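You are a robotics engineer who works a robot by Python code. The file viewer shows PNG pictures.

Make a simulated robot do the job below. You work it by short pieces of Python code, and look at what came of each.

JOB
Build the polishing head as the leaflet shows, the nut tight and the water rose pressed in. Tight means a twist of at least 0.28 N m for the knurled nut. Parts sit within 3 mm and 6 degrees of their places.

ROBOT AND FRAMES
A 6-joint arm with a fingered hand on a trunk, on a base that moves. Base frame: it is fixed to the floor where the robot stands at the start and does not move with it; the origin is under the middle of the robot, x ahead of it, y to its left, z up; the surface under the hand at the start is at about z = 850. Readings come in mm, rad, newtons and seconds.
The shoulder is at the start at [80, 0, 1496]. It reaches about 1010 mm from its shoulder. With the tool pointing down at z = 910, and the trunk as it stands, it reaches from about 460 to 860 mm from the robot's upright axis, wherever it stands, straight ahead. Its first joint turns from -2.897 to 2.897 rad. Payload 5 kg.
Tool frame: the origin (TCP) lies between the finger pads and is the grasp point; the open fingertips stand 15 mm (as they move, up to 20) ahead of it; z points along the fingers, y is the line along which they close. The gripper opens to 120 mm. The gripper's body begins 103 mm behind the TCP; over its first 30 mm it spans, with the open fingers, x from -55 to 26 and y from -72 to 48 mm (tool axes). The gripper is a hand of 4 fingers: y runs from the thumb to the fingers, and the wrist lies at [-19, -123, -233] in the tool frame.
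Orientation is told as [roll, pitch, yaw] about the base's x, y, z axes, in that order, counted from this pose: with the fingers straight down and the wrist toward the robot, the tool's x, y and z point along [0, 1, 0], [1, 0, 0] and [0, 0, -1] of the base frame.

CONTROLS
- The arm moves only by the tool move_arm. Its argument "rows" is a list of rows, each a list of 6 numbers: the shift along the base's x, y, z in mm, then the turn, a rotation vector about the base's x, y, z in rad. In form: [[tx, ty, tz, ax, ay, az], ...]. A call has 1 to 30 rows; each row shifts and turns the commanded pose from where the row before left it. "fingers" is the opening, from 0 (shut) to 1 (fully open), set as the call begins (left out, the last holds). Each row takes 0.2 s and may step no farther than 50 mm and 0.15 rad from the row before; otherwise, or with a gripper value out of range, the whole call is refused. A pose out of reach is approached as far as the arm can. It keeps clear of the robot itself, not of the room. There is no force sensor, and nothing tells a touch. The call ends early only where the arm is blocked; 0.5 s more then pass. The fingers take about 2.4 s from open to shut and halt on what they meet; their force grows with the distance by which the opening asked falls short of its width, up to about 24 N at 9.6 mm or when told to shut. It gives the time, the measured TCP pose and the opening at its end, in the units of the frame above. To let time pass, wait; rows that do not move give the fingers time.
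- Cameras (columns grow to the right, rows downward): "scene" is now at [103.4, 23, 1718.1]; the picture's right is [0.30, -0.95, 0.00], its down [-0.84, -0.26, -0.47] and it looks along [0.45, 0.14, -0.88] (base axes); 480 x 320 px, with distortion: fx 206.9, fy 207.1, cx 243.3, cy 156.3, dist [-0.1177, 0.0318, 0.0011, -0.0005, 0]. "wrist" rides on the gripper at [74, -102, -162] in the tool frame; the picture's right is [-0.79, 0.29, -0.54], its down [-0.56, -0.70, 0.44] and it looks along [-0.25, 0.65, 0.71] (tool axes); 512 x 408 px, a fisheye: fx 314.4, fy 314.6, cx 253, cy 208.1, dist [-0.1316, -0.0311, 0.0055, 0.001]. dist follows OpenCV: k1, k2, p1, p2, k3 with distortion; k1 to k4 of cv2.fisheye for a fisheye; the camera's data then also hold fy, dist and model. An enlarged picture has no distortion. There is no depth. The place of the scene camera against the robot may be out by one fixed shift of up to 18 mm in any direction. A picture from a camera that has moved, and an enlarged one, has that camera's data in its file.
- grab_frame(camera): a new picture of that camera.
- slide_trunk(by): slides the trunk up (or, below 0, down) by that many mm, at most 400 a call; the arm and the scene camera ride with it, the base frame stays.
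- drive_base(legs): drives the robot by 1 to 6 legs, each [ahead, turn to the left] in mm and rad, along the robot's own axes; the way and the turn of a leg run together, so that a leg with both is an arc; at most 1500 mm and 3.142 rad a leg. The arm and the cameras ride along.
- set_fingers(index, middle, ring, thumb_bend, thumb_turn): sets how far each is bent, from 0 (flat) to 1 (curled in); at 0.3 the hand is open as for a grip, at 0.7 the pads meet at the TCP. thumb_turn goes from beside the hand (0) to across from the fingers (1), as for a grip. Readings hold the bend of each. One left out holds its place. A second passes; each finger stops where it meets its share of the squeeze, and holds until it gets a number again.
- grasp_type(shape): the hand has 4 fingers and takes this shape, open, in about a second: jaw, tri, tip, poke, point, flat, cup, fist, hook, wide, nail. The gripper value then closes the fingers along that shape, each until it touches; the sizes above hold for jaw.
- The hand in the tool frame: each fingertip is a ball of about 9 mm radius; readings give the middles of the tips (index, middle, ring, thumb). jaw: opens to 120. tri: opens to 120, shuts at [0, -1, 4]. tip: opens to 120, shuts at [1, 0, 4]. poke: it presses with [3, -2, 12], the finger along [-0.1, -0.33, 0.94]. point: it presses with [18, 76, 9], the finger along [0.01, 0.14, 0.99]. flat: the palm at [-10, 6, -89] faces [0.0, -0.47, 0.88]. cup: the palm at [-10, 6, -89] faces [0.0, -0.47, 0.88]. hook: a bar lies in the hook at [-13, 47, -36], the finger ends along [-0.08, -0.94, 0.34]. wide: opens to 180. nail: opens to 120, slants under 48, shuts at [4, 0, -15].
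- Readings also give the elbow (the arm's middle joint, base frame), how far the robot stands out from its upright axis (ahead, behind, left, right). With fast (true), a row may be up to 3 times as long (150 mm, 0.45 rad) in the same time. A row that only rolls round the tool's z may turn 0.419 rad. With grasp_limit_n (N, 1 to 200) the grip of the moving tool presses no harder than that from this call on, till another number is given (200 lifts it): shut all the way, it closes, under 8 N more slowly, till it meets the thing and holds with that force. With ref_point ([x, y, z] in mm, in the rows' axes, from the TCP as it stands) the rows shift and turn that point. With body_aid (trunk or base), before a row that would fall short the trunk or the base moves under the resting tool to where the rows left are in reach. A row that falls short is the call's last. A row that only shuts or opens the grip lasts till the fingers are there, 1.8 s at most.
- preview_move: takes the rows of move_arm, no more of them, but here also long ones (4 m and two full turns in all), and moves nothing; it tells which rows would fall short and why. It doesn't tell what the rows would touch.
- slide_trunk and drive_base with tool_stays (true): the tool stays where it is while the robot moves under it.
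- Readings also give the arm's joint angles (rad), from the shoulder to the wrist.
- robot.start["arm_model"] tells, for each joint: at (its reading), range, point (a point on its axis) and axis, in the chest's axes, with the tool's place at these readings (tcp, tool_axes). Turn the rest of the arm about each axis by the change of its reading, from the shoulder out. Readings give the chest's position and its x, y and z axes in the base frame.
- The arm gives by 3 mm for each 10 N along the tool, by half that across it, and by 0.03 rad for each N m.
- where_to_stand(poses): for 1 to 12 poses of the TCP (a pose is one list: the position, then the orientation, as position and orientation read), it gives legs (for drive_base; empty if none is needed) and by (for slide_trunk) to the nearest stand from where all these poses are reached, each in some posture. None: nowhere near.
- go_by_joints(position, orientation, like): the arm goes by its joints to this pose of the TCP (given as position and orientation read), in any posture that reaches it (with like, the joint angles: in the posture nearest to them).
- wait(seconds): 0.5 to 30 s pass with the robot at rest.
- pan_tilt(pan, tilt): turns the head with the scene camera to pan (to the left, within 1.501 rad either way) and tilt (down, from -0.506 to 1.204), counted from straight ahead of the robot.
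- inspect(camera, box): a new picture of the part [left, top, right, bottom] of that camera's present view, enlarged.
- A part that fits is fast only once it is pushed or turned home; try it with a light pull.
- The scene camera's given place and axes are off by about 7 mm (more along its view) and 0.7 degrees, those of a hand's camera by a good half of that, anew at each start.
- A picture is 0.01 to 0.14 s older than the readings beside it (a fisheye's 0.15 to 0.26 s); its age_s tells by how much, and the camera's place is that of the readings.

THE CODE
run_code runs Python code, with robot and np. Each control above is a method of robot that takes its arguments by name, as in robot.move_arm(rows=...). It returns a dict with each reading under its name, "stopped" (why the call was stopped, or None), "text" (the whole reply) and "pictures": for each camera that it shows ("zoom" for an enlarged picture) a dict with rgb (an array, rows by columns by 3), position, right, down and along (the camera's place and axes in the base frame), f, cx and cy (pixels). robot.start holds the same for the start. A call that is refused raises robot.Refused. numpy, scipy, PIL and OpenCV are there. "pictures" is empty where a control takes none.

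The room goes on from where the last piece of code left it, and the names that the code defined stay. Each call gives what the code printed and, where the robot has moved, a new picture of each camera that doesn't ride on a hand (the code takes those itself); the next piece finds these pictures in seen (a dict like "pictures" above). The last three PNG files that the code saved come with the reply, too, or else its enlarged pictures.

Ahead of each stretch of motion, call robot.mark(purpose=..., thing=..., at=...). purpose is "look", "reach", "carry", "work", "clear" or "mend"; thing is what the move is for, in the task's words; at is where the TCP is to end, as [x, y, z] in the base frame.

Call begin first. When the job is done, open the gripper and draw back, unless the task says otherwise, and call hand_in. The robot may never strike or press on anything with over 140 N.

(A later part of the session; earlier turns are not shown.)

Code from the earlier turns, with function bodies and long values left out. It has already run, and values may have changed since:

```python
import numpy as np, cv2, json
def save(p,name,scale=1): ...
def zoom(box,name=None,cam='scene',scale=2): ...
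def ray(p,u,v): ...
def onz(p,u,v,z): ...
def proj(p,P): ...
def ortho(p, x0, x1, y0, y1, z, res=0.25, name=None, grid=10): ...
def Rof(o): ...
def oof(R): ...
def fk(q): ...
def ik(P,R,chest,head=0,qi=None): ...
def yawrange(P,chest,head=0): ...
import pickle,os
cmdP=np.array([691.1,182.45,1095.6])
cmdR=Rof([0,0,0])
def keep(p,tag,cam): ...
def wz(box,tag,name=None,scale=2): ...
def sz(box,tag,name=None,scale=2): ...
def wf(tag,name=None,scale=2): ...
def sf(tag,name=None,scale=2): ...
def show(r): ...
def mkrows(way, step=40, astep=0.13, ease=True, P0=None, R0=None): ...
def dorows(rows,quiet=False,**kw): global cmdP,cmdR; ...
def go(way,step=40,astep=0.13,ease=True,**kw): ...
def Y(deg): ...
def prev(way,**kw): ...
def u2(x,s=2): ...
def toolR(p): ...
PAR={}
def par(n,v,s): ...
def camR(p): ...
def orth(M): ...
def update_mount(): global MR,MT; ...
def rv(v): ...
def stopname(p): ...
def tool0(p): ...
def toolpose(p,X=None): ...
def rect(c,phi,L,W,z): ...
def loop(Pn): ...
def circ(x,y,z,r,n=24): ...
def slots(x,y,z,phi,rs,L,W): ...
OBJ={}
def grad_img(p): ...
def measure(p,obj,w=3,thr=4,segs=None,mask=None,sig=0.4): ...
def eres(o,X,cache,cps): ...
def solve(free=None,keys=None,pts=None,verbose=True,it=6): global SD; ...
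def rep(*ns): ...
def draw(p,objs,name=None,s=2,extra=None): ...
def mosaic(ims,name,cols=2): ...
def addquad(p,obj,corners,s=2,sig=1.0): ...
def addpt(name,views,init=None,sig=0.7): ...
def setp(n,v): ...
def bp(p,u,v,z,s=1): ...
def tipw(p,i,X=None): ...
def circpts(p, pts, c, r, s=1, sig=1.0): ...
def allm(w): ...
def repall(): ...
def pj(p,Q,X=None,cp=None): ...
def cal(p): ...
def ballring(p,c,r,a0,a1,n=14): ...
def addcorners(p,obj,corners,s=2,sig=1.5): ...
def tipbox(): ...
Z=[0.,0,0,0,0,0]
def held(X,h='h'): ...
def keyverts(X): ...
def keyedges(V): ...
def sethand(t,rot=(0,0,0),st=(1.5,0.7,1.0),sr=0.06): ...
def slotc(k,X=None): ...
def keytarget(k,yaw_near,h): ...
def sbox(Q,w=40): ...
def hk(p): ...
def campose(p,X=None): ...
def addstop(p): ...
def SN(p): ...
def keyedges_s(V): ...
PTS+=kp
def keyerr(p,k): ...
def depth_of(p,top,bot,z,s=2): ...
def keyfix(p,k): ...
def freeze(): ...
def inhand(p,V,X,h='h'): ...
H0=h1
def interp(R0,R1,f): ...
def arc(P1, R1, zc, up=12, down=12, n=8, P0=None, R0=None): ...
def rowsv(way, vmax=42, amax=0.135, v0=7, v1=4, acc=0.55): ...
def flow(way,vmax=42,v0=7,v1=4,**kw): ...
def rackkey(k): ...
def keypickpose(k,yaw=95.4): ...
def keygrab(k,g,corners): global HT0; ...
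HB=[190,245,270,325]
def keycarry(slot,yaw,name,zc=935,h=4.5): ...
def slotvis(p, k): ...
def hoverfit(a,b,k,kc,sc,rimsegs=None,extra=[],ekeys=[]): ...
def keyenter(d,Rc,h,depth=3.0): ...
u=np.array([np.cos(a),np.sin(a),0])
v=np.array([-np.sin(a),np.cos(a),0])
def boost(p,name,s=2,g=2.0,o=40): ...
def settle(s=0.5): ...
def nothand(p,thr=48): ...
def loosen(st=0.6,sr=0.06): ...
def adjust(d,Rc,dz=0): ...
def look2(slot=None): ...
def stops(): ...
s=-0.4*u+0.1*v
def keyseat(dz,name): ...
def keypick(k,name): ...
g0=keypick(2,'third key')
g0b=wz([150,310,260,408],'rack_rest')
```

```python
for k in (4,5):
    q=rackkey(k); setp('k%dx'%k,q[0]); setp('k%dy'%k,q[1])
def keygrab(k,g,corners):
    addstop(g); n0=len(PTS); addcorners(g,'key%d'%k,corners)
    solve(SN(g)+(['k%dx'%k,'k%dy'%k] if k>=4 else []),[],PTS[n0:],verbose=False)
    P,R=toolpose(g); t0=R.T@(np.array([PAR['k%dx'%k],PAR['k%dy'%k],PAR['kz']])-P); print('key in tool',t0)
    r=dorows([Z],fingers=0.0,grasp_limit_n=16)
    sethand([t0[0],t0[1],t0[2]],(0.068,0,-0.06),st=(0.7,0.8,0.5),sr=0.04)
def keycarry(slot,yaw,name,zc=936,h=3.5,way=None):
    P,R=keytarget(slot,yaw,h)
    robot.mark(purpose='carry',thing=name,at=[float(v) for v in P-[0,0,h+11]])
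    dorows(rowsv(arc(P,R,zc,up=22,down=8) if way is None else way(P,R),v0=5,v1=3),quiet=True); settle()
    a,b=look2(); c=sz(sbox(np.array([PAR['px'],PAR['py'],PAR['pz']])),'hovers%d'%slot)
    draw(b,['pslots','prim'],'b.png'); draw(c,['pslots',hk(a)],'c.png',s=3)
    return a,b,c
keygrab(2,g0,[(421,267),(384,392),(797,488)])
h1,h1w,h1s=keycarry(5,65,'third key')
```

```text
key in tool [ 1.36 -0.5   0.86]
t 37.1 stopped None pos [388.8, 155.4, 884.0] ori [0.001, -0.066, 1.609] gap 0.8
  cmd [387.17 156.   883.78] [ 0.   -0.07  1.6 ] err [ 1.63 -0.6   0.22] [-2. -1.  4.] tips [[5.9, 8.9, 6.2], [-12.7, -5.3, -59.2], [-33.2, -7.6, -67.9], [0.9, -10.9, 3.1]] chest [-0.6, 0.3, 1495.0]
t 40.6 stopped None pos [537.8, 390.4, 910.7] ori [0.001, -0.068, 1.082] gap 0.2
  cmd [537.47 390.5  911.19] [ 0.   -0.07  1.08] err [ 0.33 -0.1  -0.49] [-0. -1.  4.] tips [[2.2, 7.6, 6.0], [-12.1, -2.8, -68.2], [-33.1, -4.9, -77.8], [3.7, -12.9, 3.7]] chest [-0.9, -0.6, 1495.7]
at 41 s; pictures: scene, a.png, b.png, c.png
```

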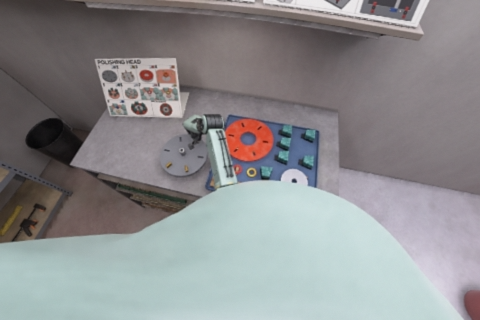

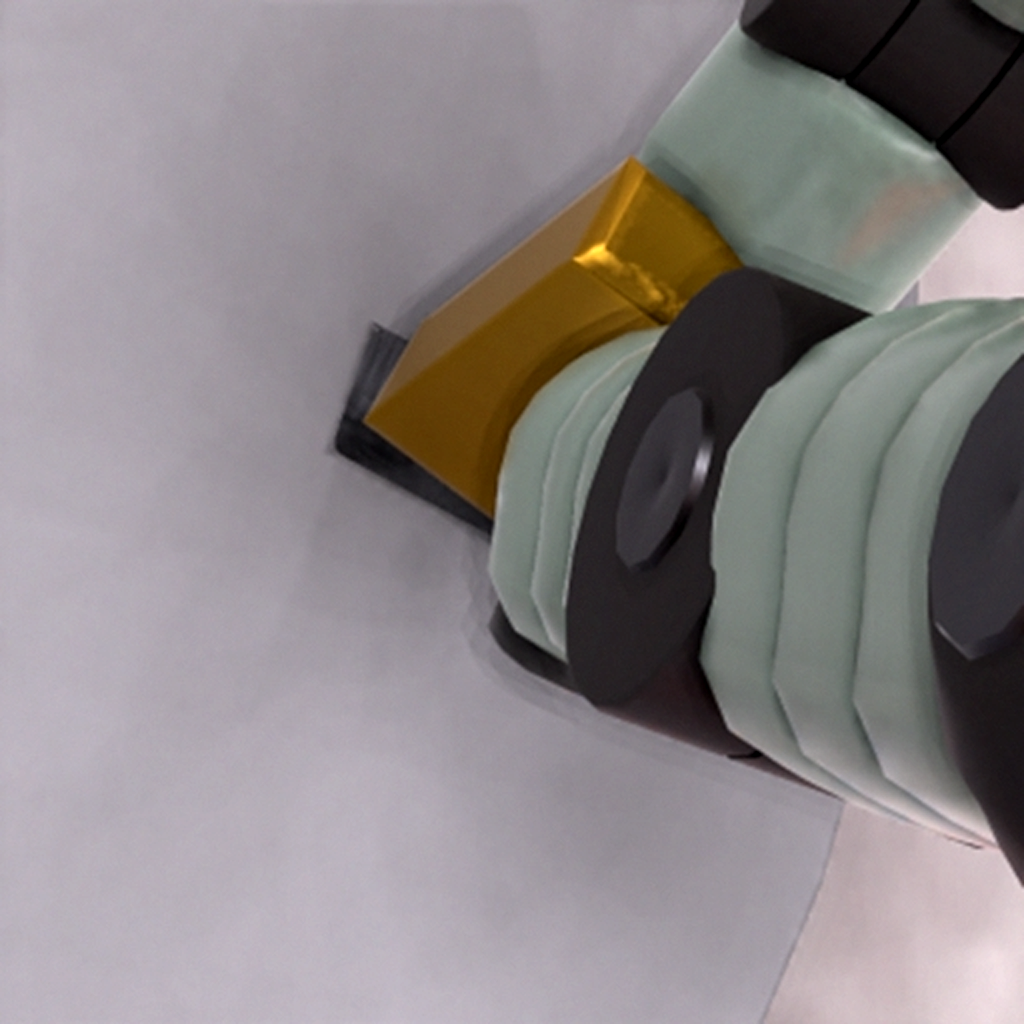

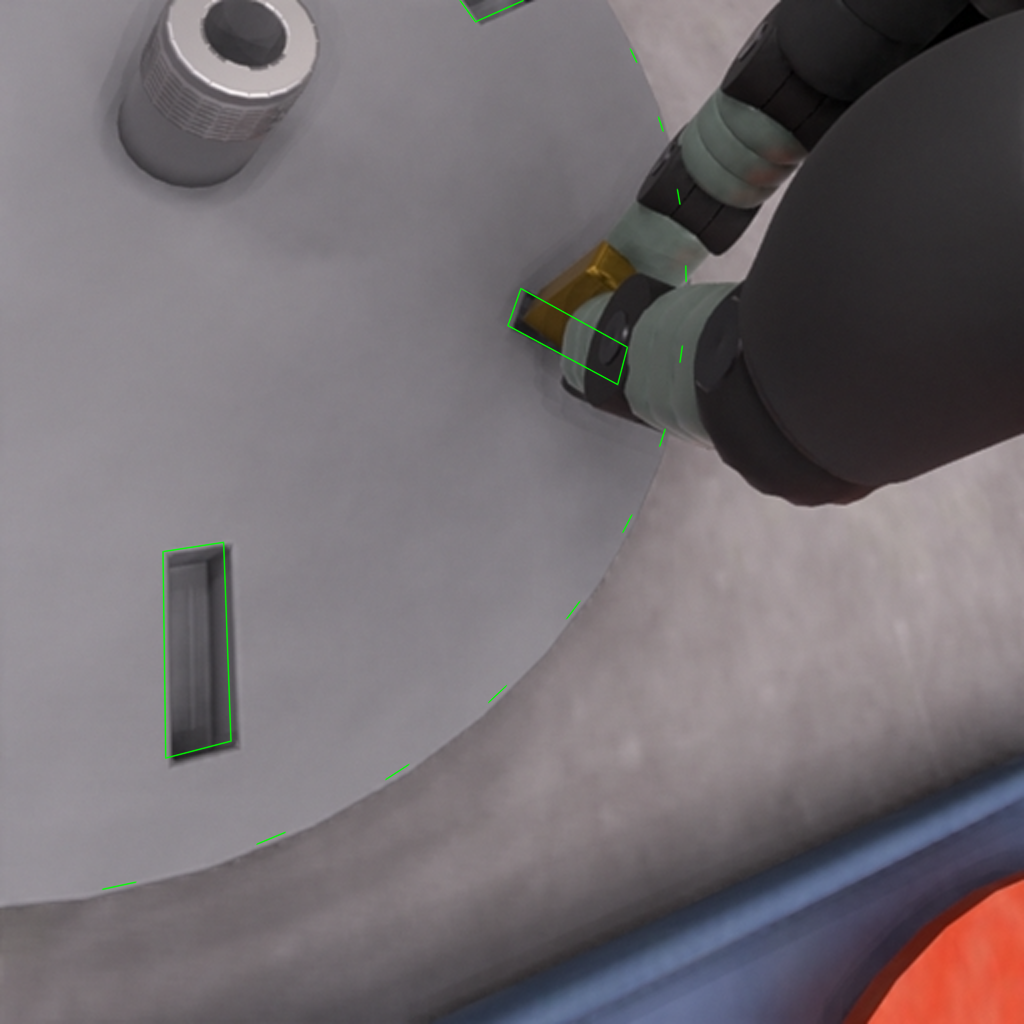

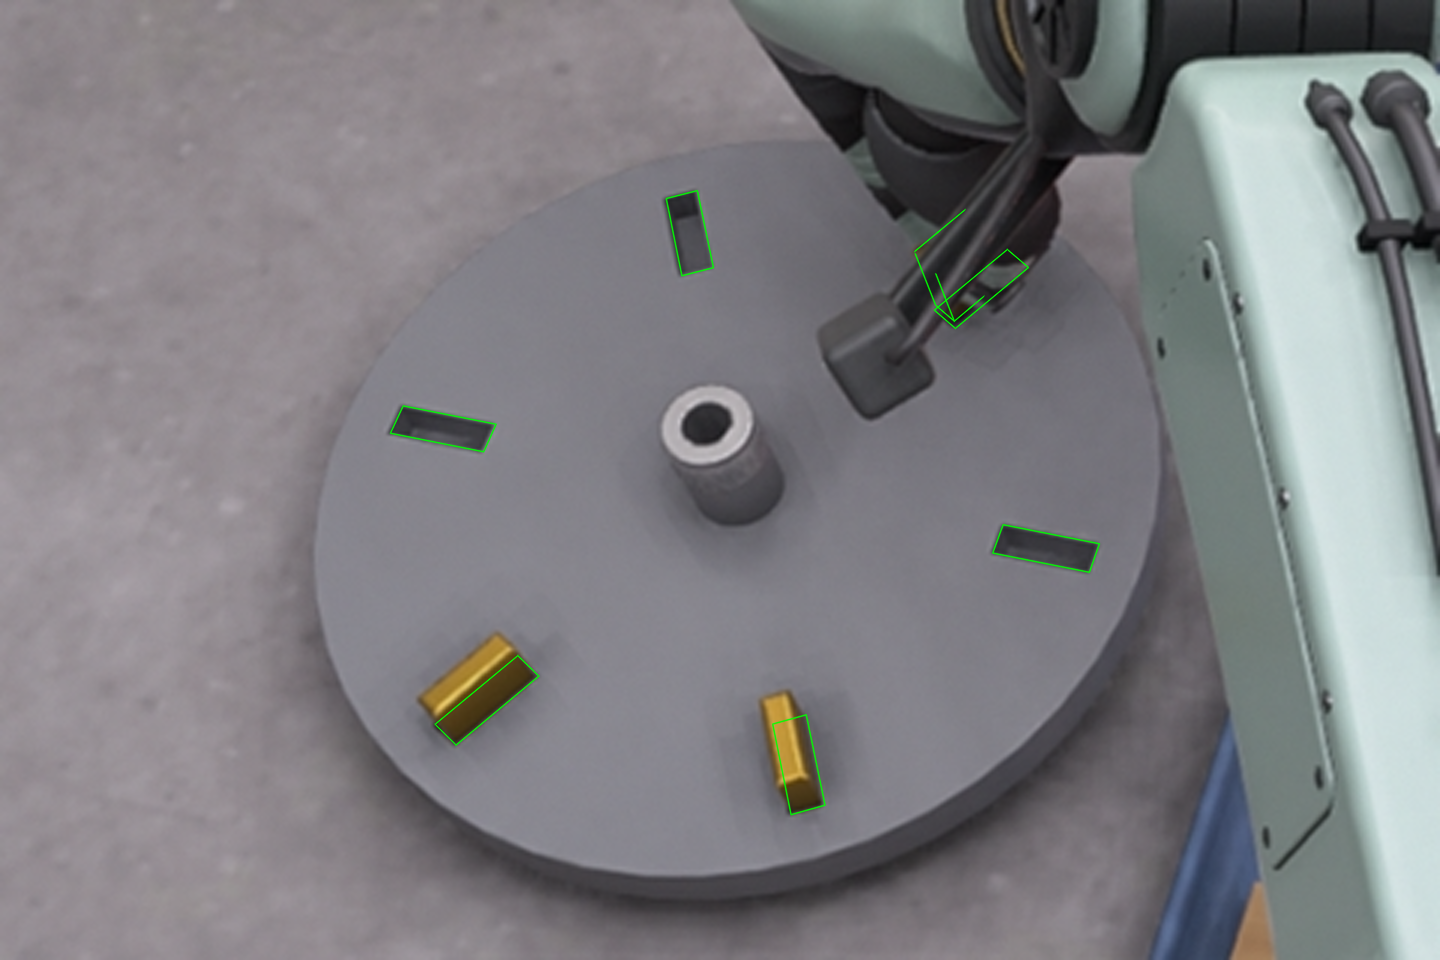

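```python
loosen(0.7,0.15)
def keyedges(V):
    def part(a,b,f0,f1): return [V[a]+f0*(V[b]-V[a]),V[a]+f1*(V[b]-V[a])]
    return np.array([part(0,2,0.03,0.5),part(0,2,0.5,1),part(2,3,0,1),part(3,7,0,0.2),part(3,7,0.15,0.36),part(1,3,0.1,0.55),part(1,3,0.5,1),part(0,4,0,0.25)])
_ke=keyedges
def keyedges9(V):
    def part(a,b,f0,f1): return [V[a]+f0*(V[b]-V[a]),V[a]+f1*(V[b]-V[a])]
    return np.array([part(0,2,0.03,0.5),part(0,2,0.5,1),part(2,3,0,1),part(3,7,0,0.25),part(3,7,0.2,0.42),part(1,3,0.1,0.55),part(1,3,0.5,1),part(0,4,0,0.35),part(0,4,0.3,0.7)])
OBJ['hk']=lambda X: keyedges9(inhand(H0,keyverts(X),X,'g0'))
measure(h1w,'pslots',5,segs=[16,17,18,19,1])
d,Rc,h=hoverfit(h1,h1w,5,[(631,156),(574,260),(420,324),(365,421)],[(374,323),(333,449)],ekeys=[(h1w['i'],'pslots')])
```

```text
hover/hkn:19,0.08 hover/sv61:12,0.15 hoverw/prim:12,0.55 hoverw/pslots:16,0.85
pts [[-0.9, 1.6], [-1.8, -0.2], [0.9, 1.0], [0.5, -1.8], [-0.4, 1.1], [-2.0, -0.3]]
hx=0.29(0.20)  hy=-2.22(0.35)  hz=1.57(0.53)  ha=0.0472(0.0037)  hb=-0.0430(0.0023)  hc=0.1460(0.0087)
s40.6x=-0.93(0.07)  s40.6y=0.80(0.06)  s40.6z=-0.27(0.13)  s40.6a=-0.0001(0.0015)  s40.6b=-0.0001(0.0015)  s40.6c=0.0030(0.0007)
bottom-slot: along 0.95 across -1.11 height 1.62 | lean along -0.040 across -0.018 yaw -0.201
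shift [ 0.51  1.48 -0.02] h 1.6153922330871637
at 41 s; pictures: a.png
```

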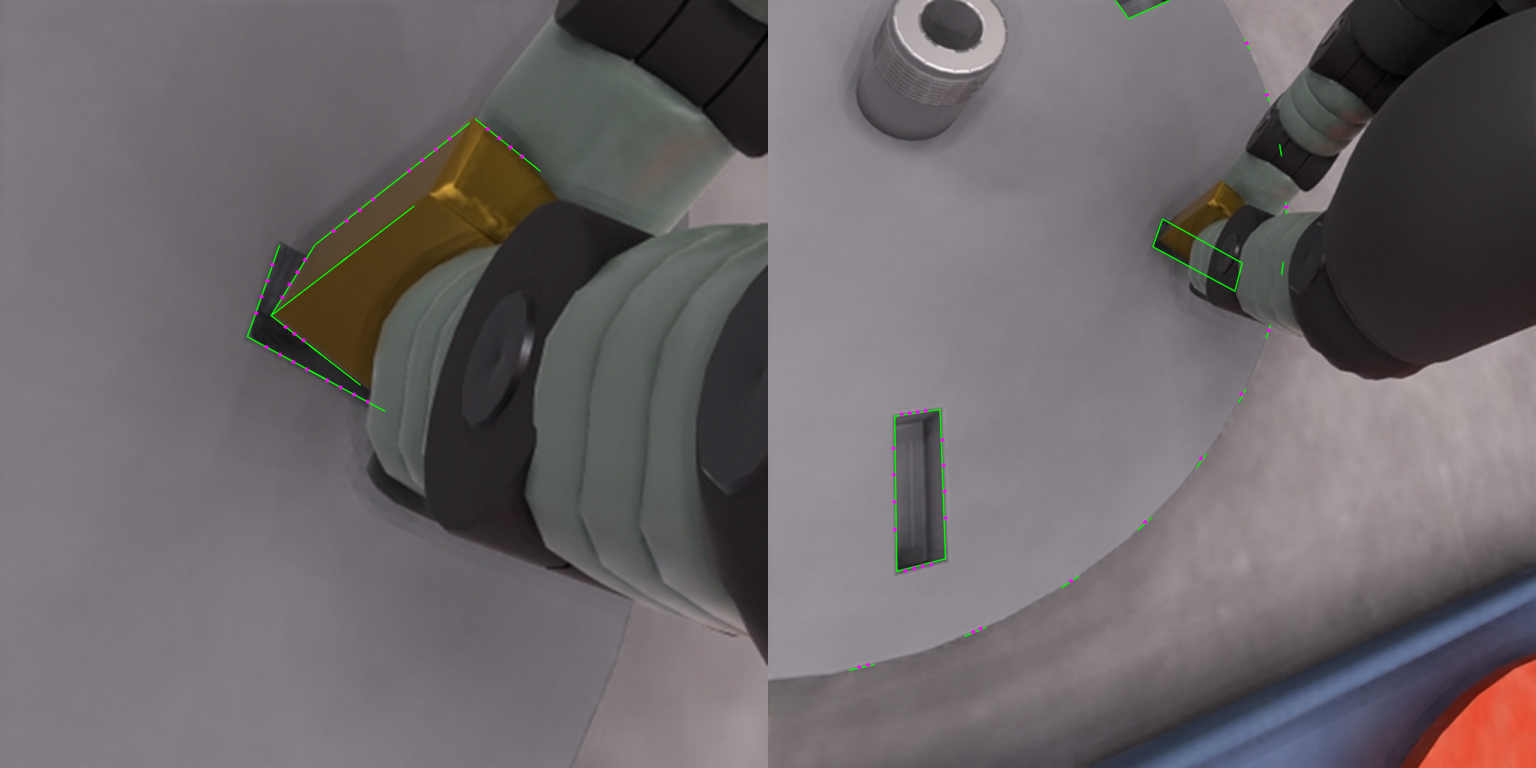

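```python
def adjust(d,Rc,dz=0):
    rows=mkrows([(cmdP+d+[0,0,dz],Rc@cmdR)],astep=0.08,ease=False)
    dorows(rows,quiet=True); settle()
adjust(d,Rc,0.3)
h1,h1w=look2()
```

```text
t 42.1 stopped None pos [538.3, 392.8, 910.6] ori [0.041, -0.05, 1.272] gap 0.3
  cmd [537.97 391.98 911.47] [ 0.04 -0.05  1.28] err [ 0.33  0.82 -0.87] [-3. -1. -5.] tips [[5.9, 7.8, 6.5], [-12.1, -2.8, -68.2], [-33.1, -4.9, -77.8], [2.5, -11.8, 4.0]] chest [-0.8, -0.6, 1495.7]
at 42 s; pictures: scene, a.png
```

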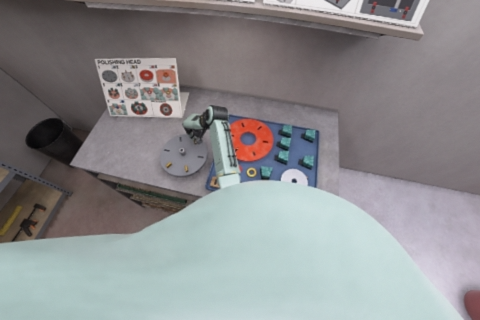

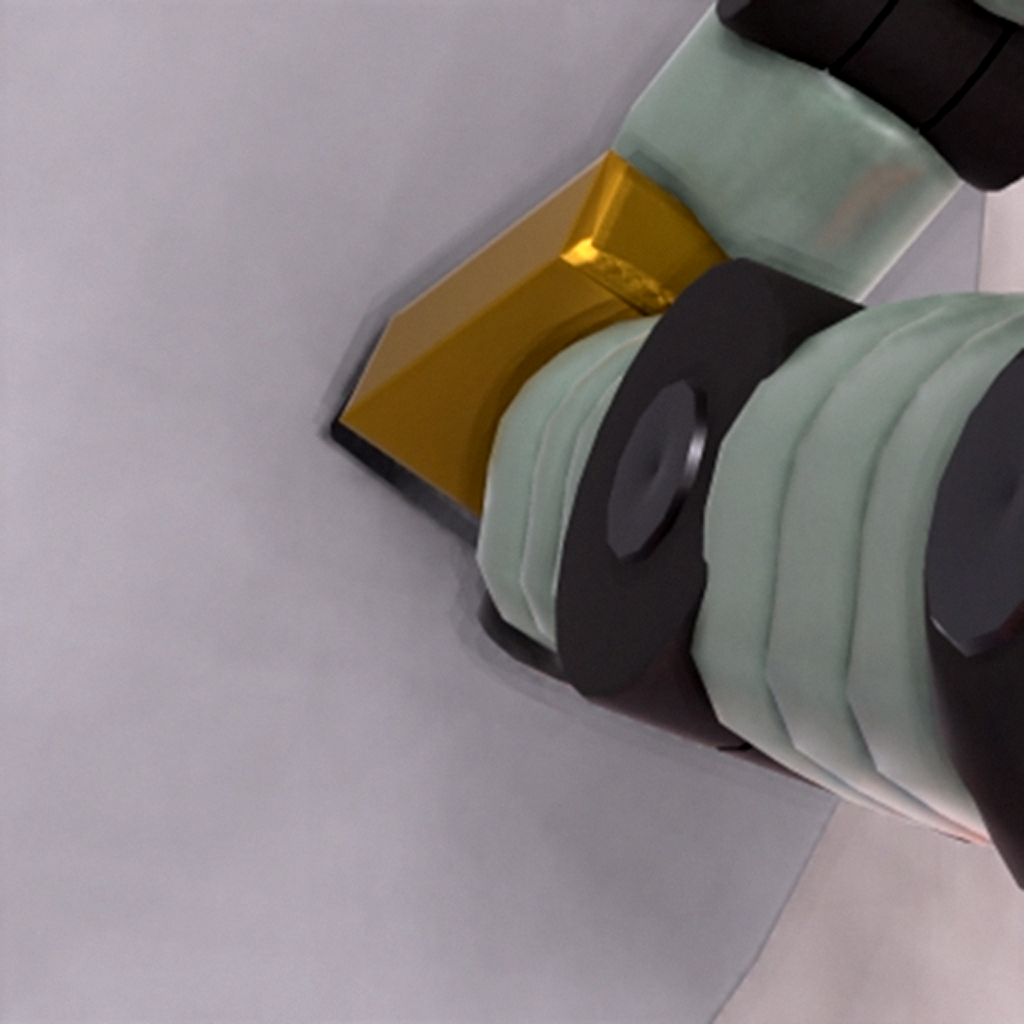

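```python
loosen(0.8,0.06)
def wide(b,segs):
    measure(b,'pslots',6,segs=segs); return [(b['i'],'pslots')]
solve(SN(h1),[],[(h1,lambda X,j=slotvis(h1,5)[1]: OBJ['pslots'](X)[j,0],u2((327,432)),1.2)],verbose=False)
d,Rc,h=hoverfit(h1,h1w,5,[(610,151),(562,256),(392,316),(340,420)],[None,(327,432)],ekeys=wide(h1w,[16,17,18,19]))
```

```text
hover/hkn:32,0.27 hover/sv64:10,0.26 hoverw/prim:11,0.87 hoverw/pslots:16,0.82
pts [[-1.7, 0.7], [1.9, 0.3], [-0.7, -1.7], [-0.3, 2.3], [-1.4, -1.3]]
hx=1.30(0.22)  hy=-2.11(0.39)  hz=1.73(0.60)  ha=0.0619(0.0042)  hb=-0.0211(0.0025)  hc=0.1075(0.0040)
s42.1x=-1.21(0.07)  s42.1y=0.52(0.07)  s42.1z=0.00(0.14)  s42.1a=0.0000(0.0015)  s42.1b=-0.0004(0.0015)  s42.1c=0.0035(0.0007)
bottom-slot: along -0.98 across -0.40 height 2.54 | lean along 0.021 across 0.015 yaw 0.032
shift [ 0.35 -0.26  0.07] h 2.5351812576737984
at 42 s; pictures: a.png
```

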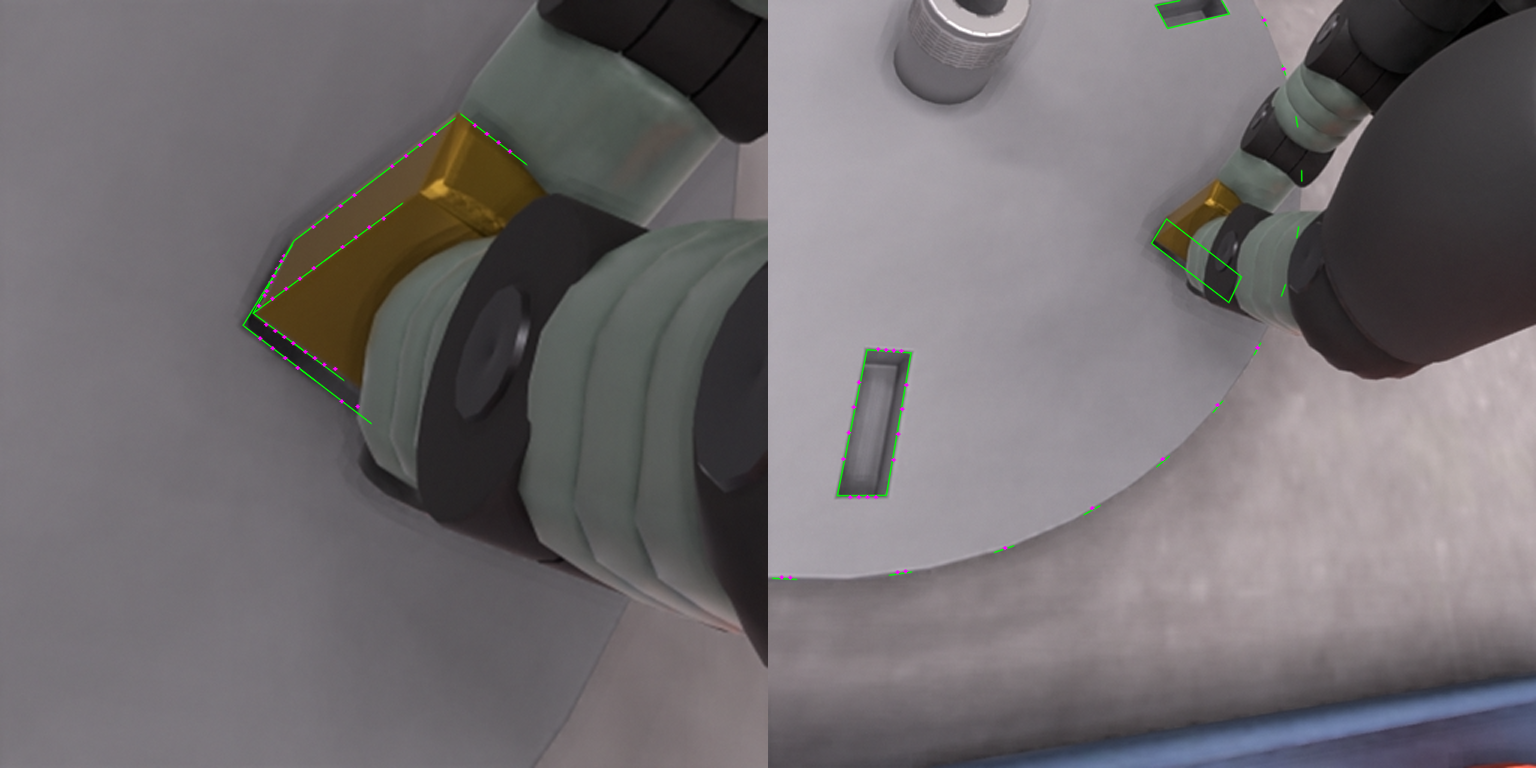

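```python
ims=[h1['rgb']]
for k in range(2):
    settle(); ims.append(wz(HB,'hover')['rgb'])
mosaic(ims,'a.png',3)
```

```text
t 42.6 stopped None pos [538.3, 392.8, 910.4] ori [0.041, -0.05, 1.272] gap 0.2
  cmd [537.97 391.98 911.47] [ 0.04 -0.05  1.28] err [ 0.33  0.82 -1.07] [-3. -1. -5.] tips [[3.2, 8.3, 5.6], [-12.1, -2.8, -68.2], [-33.1, -4.9, -77.8], [0.6, -11.6, 3.7]] chest [-0.9, -0.7, 1495.7]
t 43.2 stopped None pos [538.3, 392.8, 910.4] ori [0.041, -0.05, 1.272] gap 0.2
  cmd [537.97 391.98 911.47] [ 0.04 -0.05  1.28] err [ 0.33  0.82 -1.07] [-3. -1. -5.] tips [[3.2, 8.3, 5.6], [-12.1, -2.8, -68.2], [-33.1, -4.9, -77.8], [0.6, -11.6, 3.7]] chest [-1.0, -0.7, 1495.7]
at 43 s; pictures: scene, a.png
```

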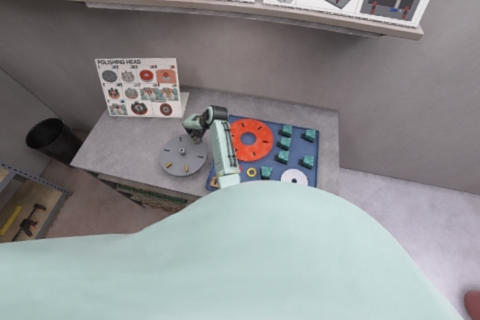

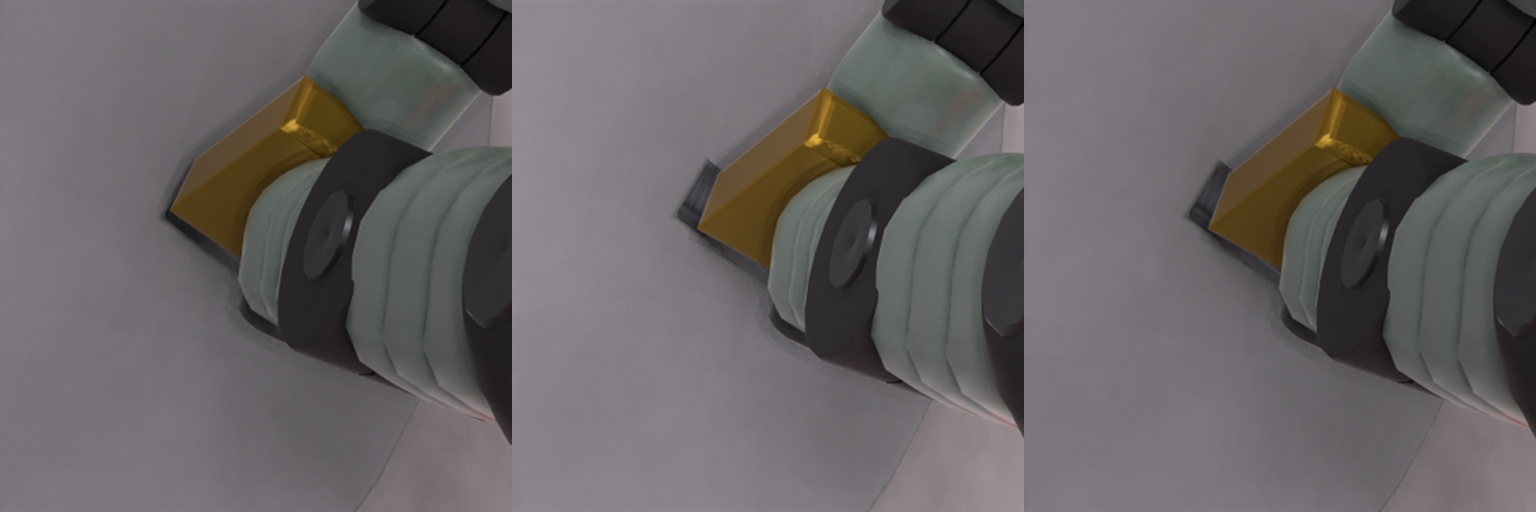

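```python
dorows([Z],grasp_limit_n=10,quiet=True); settle(); ims=[wz(HB,'hover')['rgb']]
settle(); h1,h1w=look2(); mosaic(ims+[h1['rgb']],'b.png')
```

```text
t 44.3 stopped None pos [538.3, 392.8, 910.4] ori [0.041, -0.05, 1.272] gap 0.9
  cmd [537.97 391.98 911.47] [ 0.04 -0.05  1.28] err [ 0.33  0.82 -1.07] [-3. -1. -5.] tips [[2.3, 8.1, 5.2], [-12.1, -2.8, -68.2], [-33.1, -4.9, -77.8], [0.3, -12.2, 4.5]] chest [-1.0, -0.7, 1495.7]
t 44.8 stopped None pos [538.3, 392.8, 910.4] ori [0.041, -0.05, 1.272] gap 0.0
  cmd [537.97 391.98 911.47] [ 0.04 -0.05  1.28] err [ 0.33  0.82 -1.07] [-3. -1. -5.] tips [[4.0, 7.5, 5.7], [-12.1, -2.8, -68.2], [-33.1, -4.9, -77.8], [2.1, -12.8, 3.4]] chest [-1.0, -0.7, 1495.7]
at 45 s; pictures: scene, a.png, b.png
```

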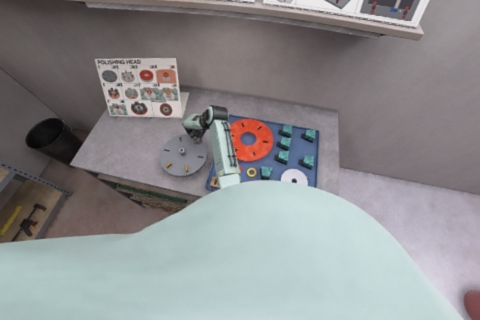

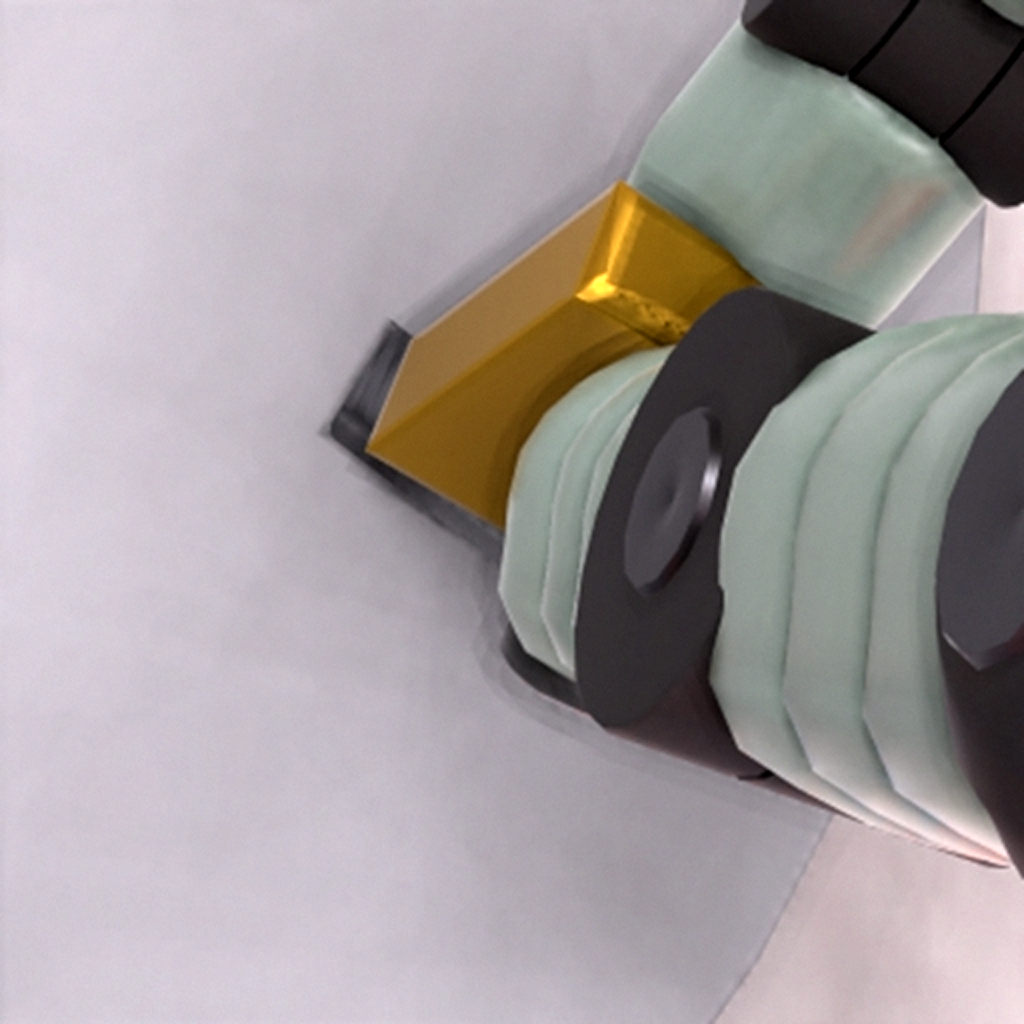

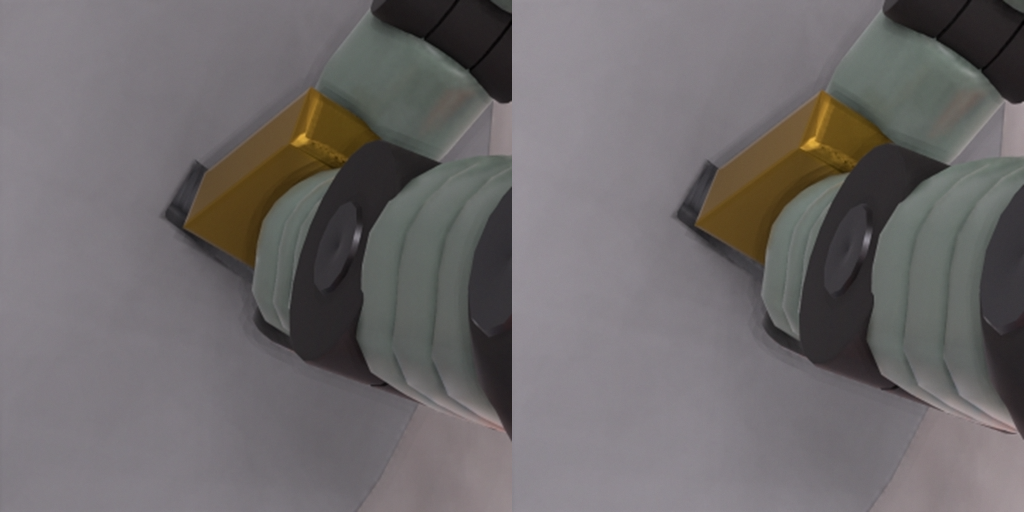

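```python
ims=[h1['rgb']]
for k in range(2):
    settle(); ims.append(wz(HB,'hover')['rgb'])
mosaic(ims,'b.png',3); h1,h1w=look2()
```

```text
t 45.3 stopped None pos [538.3, 392.8, 910.4] ori [0.041, -0.05, 1.272] gap 0.0
  cmd [537.97 391.98 911.47] [ 0.04 -0.05  1.28] err [ 0.33  0.82 -1.07] [-3. -1. -5.] tips [[4.0, 7.5, 5.7], [-12.1, -2.8, -68.2], [-33.1, -4.9, -77.8], [2.1, -12.8, 3.4]] chest [-1.0, -0.7, 1495.7]
t 45.8 stopped None pos [538.3, 392.8, 910.4] ori [0.041, -0.05, 1.272] gap 0.0
  cmd [537.97 391.98 911.47] [ 0.04 -0.05  1.28] err [ 0.33  0.82 -1.07] [-3. -1. -5.] tips [[4.0, 7.5, 5.7], [-12.1, -2.8, -68.2], [-33.1, -4.9, -77.8], [2.1, -12.8, 3.4]] chest [-1.0, -0.7, 1495.7]
at 46 s; pictures: scene, b.png, a.png
```

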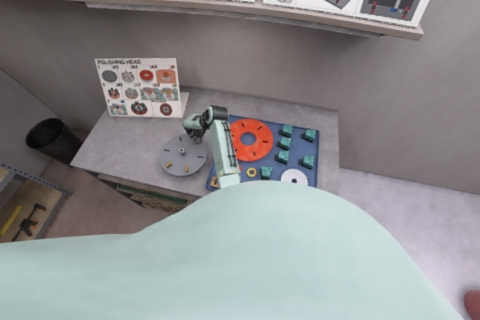

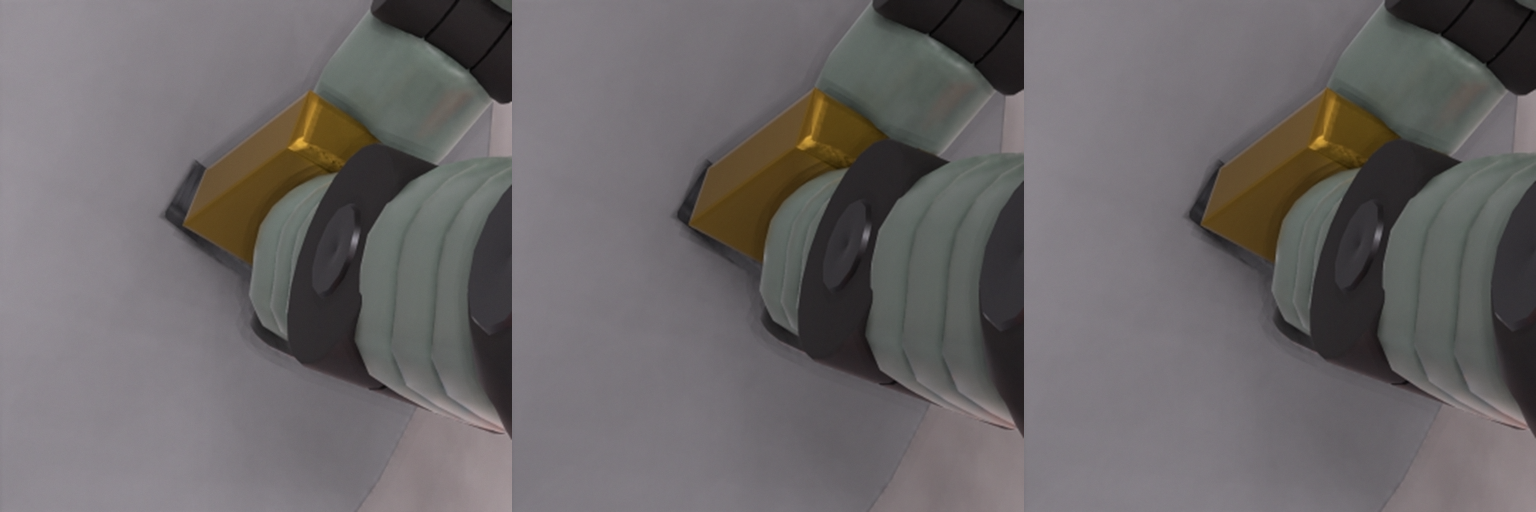

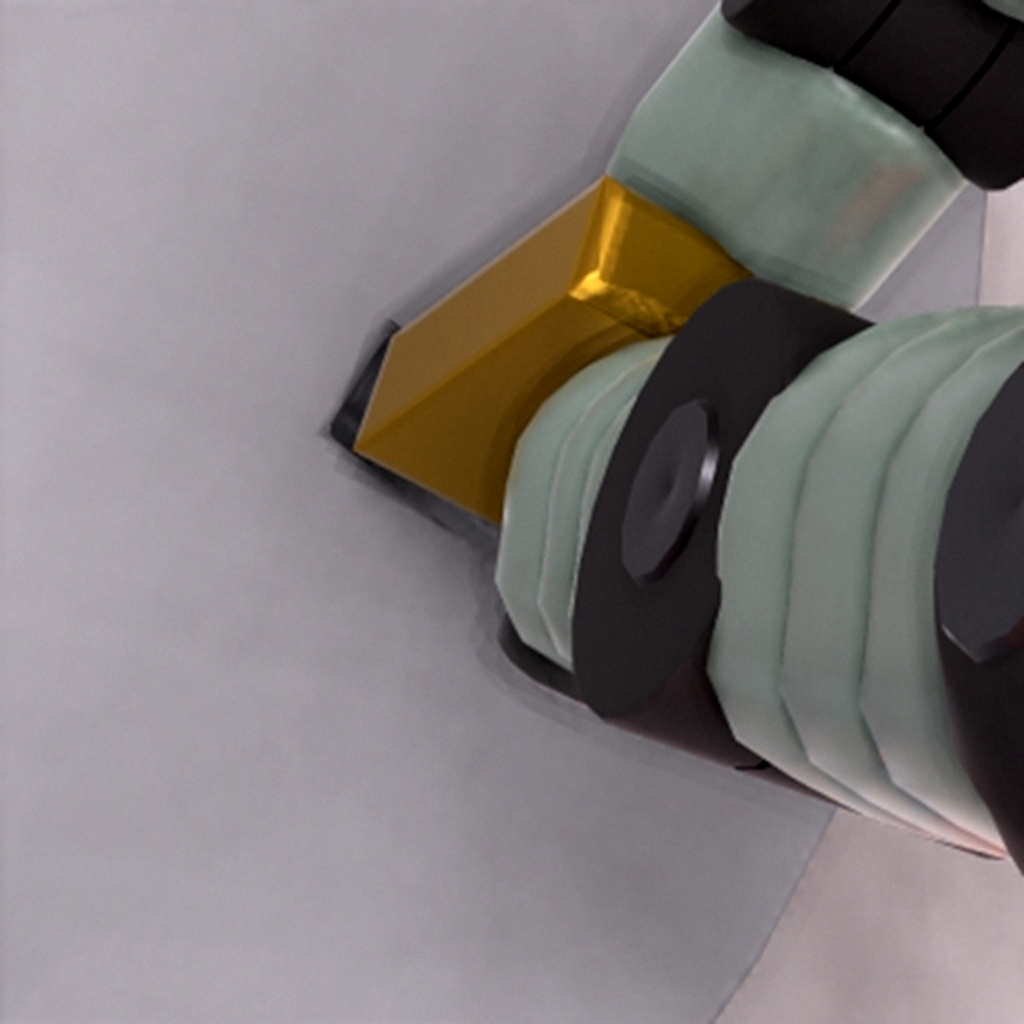

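```python
loosen(0.8,0.1); 
for n in 'xyzabc': PAR[stopname(h1)+n]=PAR['s42.1'+n]
d,Rc,h=hoverfit(h1,h1w,5,[(607,175),(569,292),(394,336),(354,448)],[(392,320),(327,432)],ekeys=wide(h1w,[16,17,18,19]))
os.replace('a.png','b.png')
adjust(d,Rc,-(h-1.6))
h1,h1w=look2()
```

```text
hover/hkn:32,0.18 hover/sv73:8,0.51 hoverw/prim:11,0.85 hoverw/pslots:16,0.79
pts [[-0.6, 1.8], [-1.1, -0.5], [0.7, 1.6], [0.6, 0.4], [-1.3, 2.4], [-1.4, 0.5]]
hx=0.45(0.22)  hy=-2.04(0.39)  hz=1.55(0.60)  ha=0.0436(0.0038)  hb=-0.0256(0.0026)  hc=-0.0411(0.0043)
s45.8x=-1.06(0.06)  s45.8y=0.54(0.07)  s45.8z=-0.31(0.14)  s45.8a=-0.0001(0.0015)  s45.8b=-0.0003(0.0015)  s45.8c=0.0031(0.0007)
bottom-slot: along 0.13 across 0.47 height 2.16 | lean along 0.016 across -0.005 yaw 0.180
shift [-0.4  -0.29 -0.  ] h 2.1647278956775153
t 47.4 stopped None pos [539.0, 391.1, 909.9] ori [0.028, -0.054, 1.099] gap 0.0
  cmd [537.58 391.69 910.9 ] [ 0.03 -0.05  1.1 ] err [ 1.42 -0.59 -1.  ] [ 7. -3.  1.] tips [[4.0, 7.5, 5.7], [-12.1, -2.8, -68.2], [-33.1, -4.9, -77.8], [2.1, -12.8, 3.4]] chest [-1.0, -0.7, 1495.7]
at 47 s; pictures: scene, b.png, a.png
```

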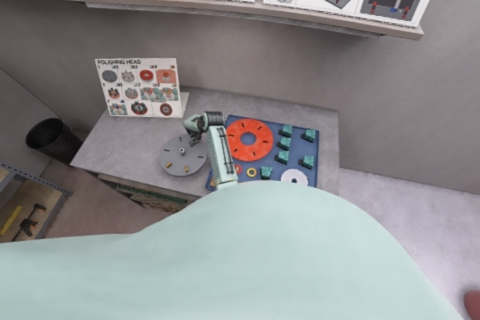

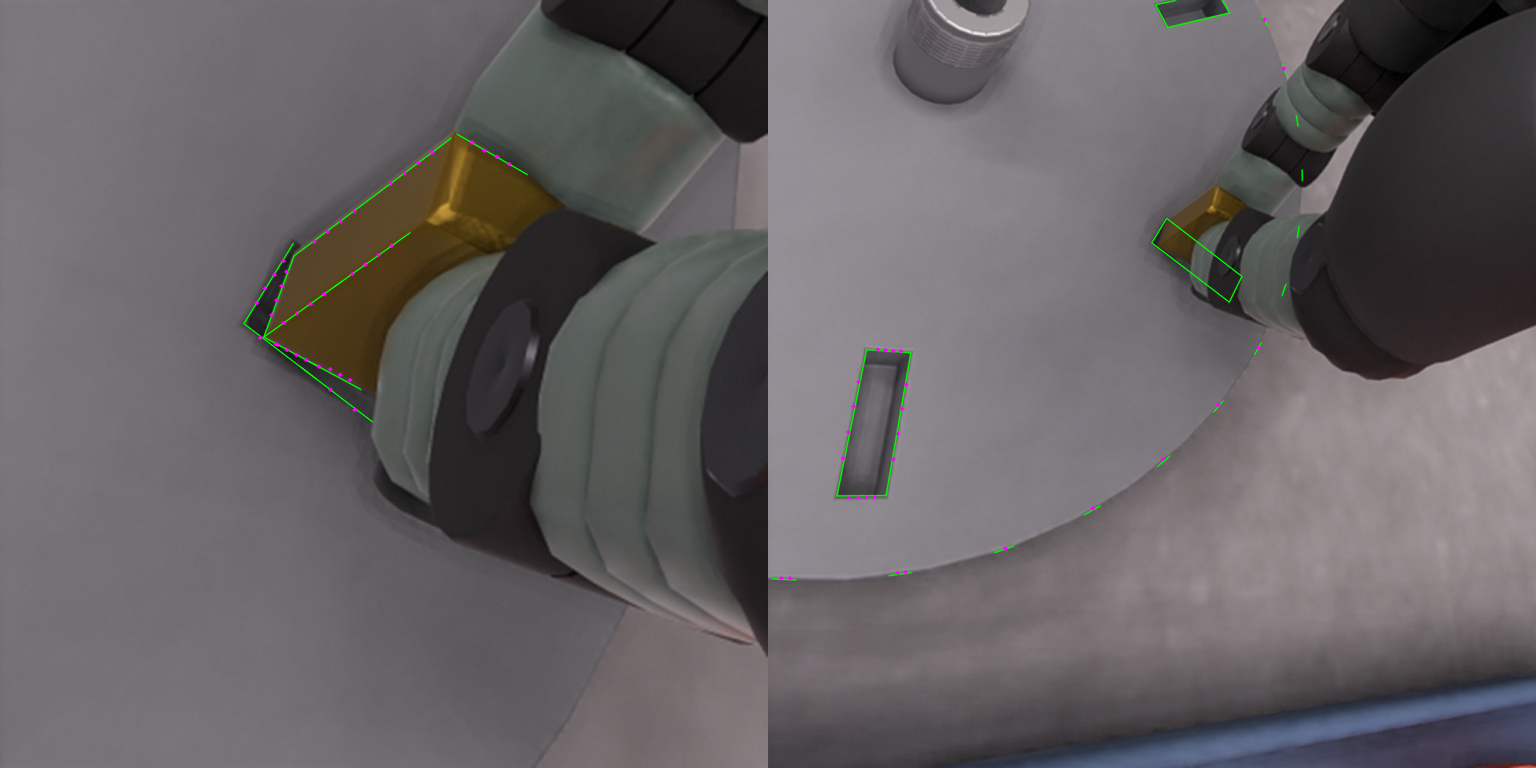

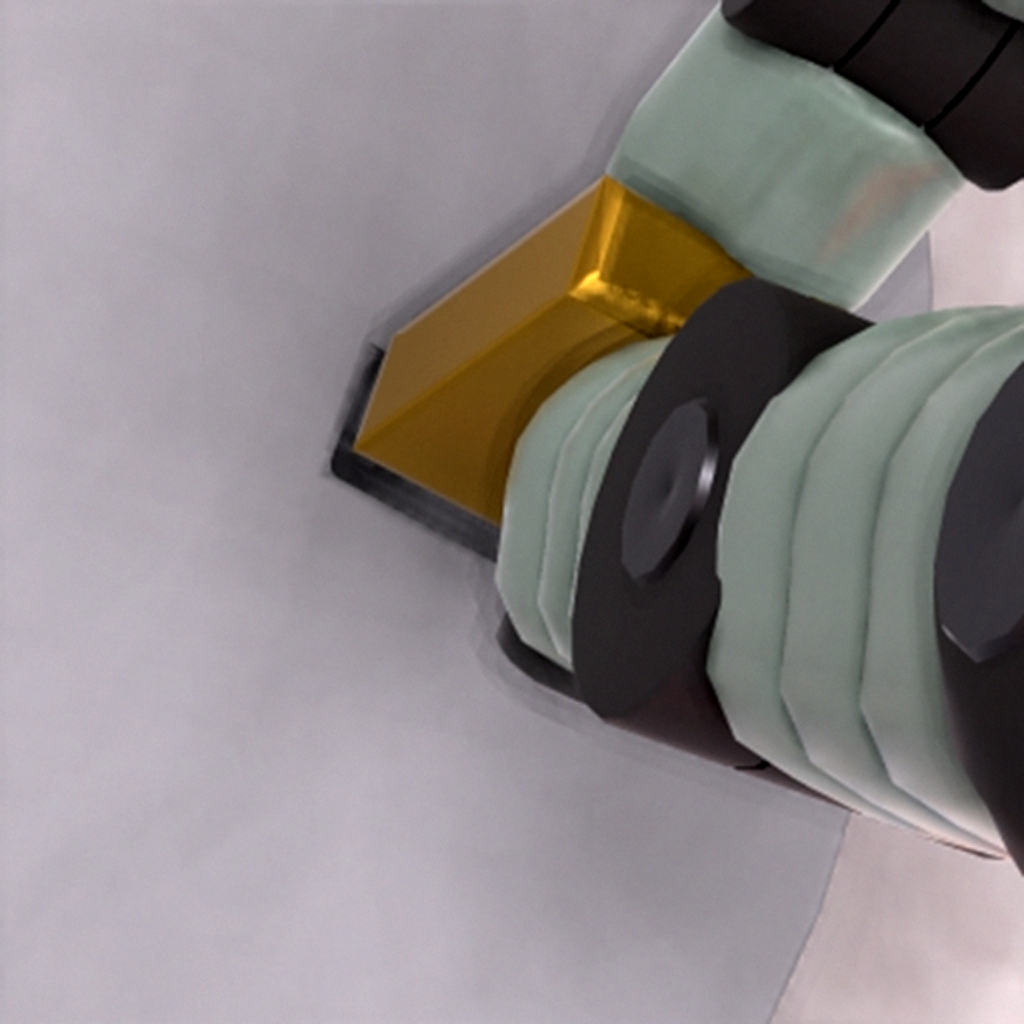

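```python
def hover2(k,kc,sc,wsegs=None):
    ib=slotvis(h1,k)[1]
    solve(SN(h1),[],[(h1,lambda X: OBJ['pslots'](X)[ib,0],u2(sc[1]),1.2)],verbose=False)
    return hoverfit(h1,h1w,k,kc,sc,ekeys=wide(h1w,wsegs) if wsegs else [])
d,Rc,h=hover2(5,[(607,175),(569,292),(394,336),(354,448)],[(373,344),(329,471)],[16,17,18,19])
```

```text
hover/hkn:29,0.25 hover/sv75:9,0.09 hoverw/prim:12,0.61 hoverw/pslots:16,0.77
pts [[-0.5, 2.2], [-1.6, -0.1], [0.6, 1.7], [0.5, 0.5], [-1.3, 2.1], [-1.2, 0.3]]
hx=0.42(0.22)  hy=-1.97(0.39)  hz=1.65(0.60)  ha=0.0421(0.0039)  hb=-0.0255(0.0027)  hc=-0.0430(0.0044)
s47.4x=-0.70(0.07)  s47.4y=1.66(0.06)  s47.4z=-0.06(0.13)  s47.4a=-0.0000(0.0015)  s47.4b=-0.0000(0.0015)  s47.4c=0.0027(0.0007)
bottom-slot: along -0.07 across 0.67 height 1.87 | lean along 0.001 across -0.012 yaw 0.008
shift [-0.09 -0.32 -0.02] h 1.8742170747444789
at 47 s; pictures: a.png
```

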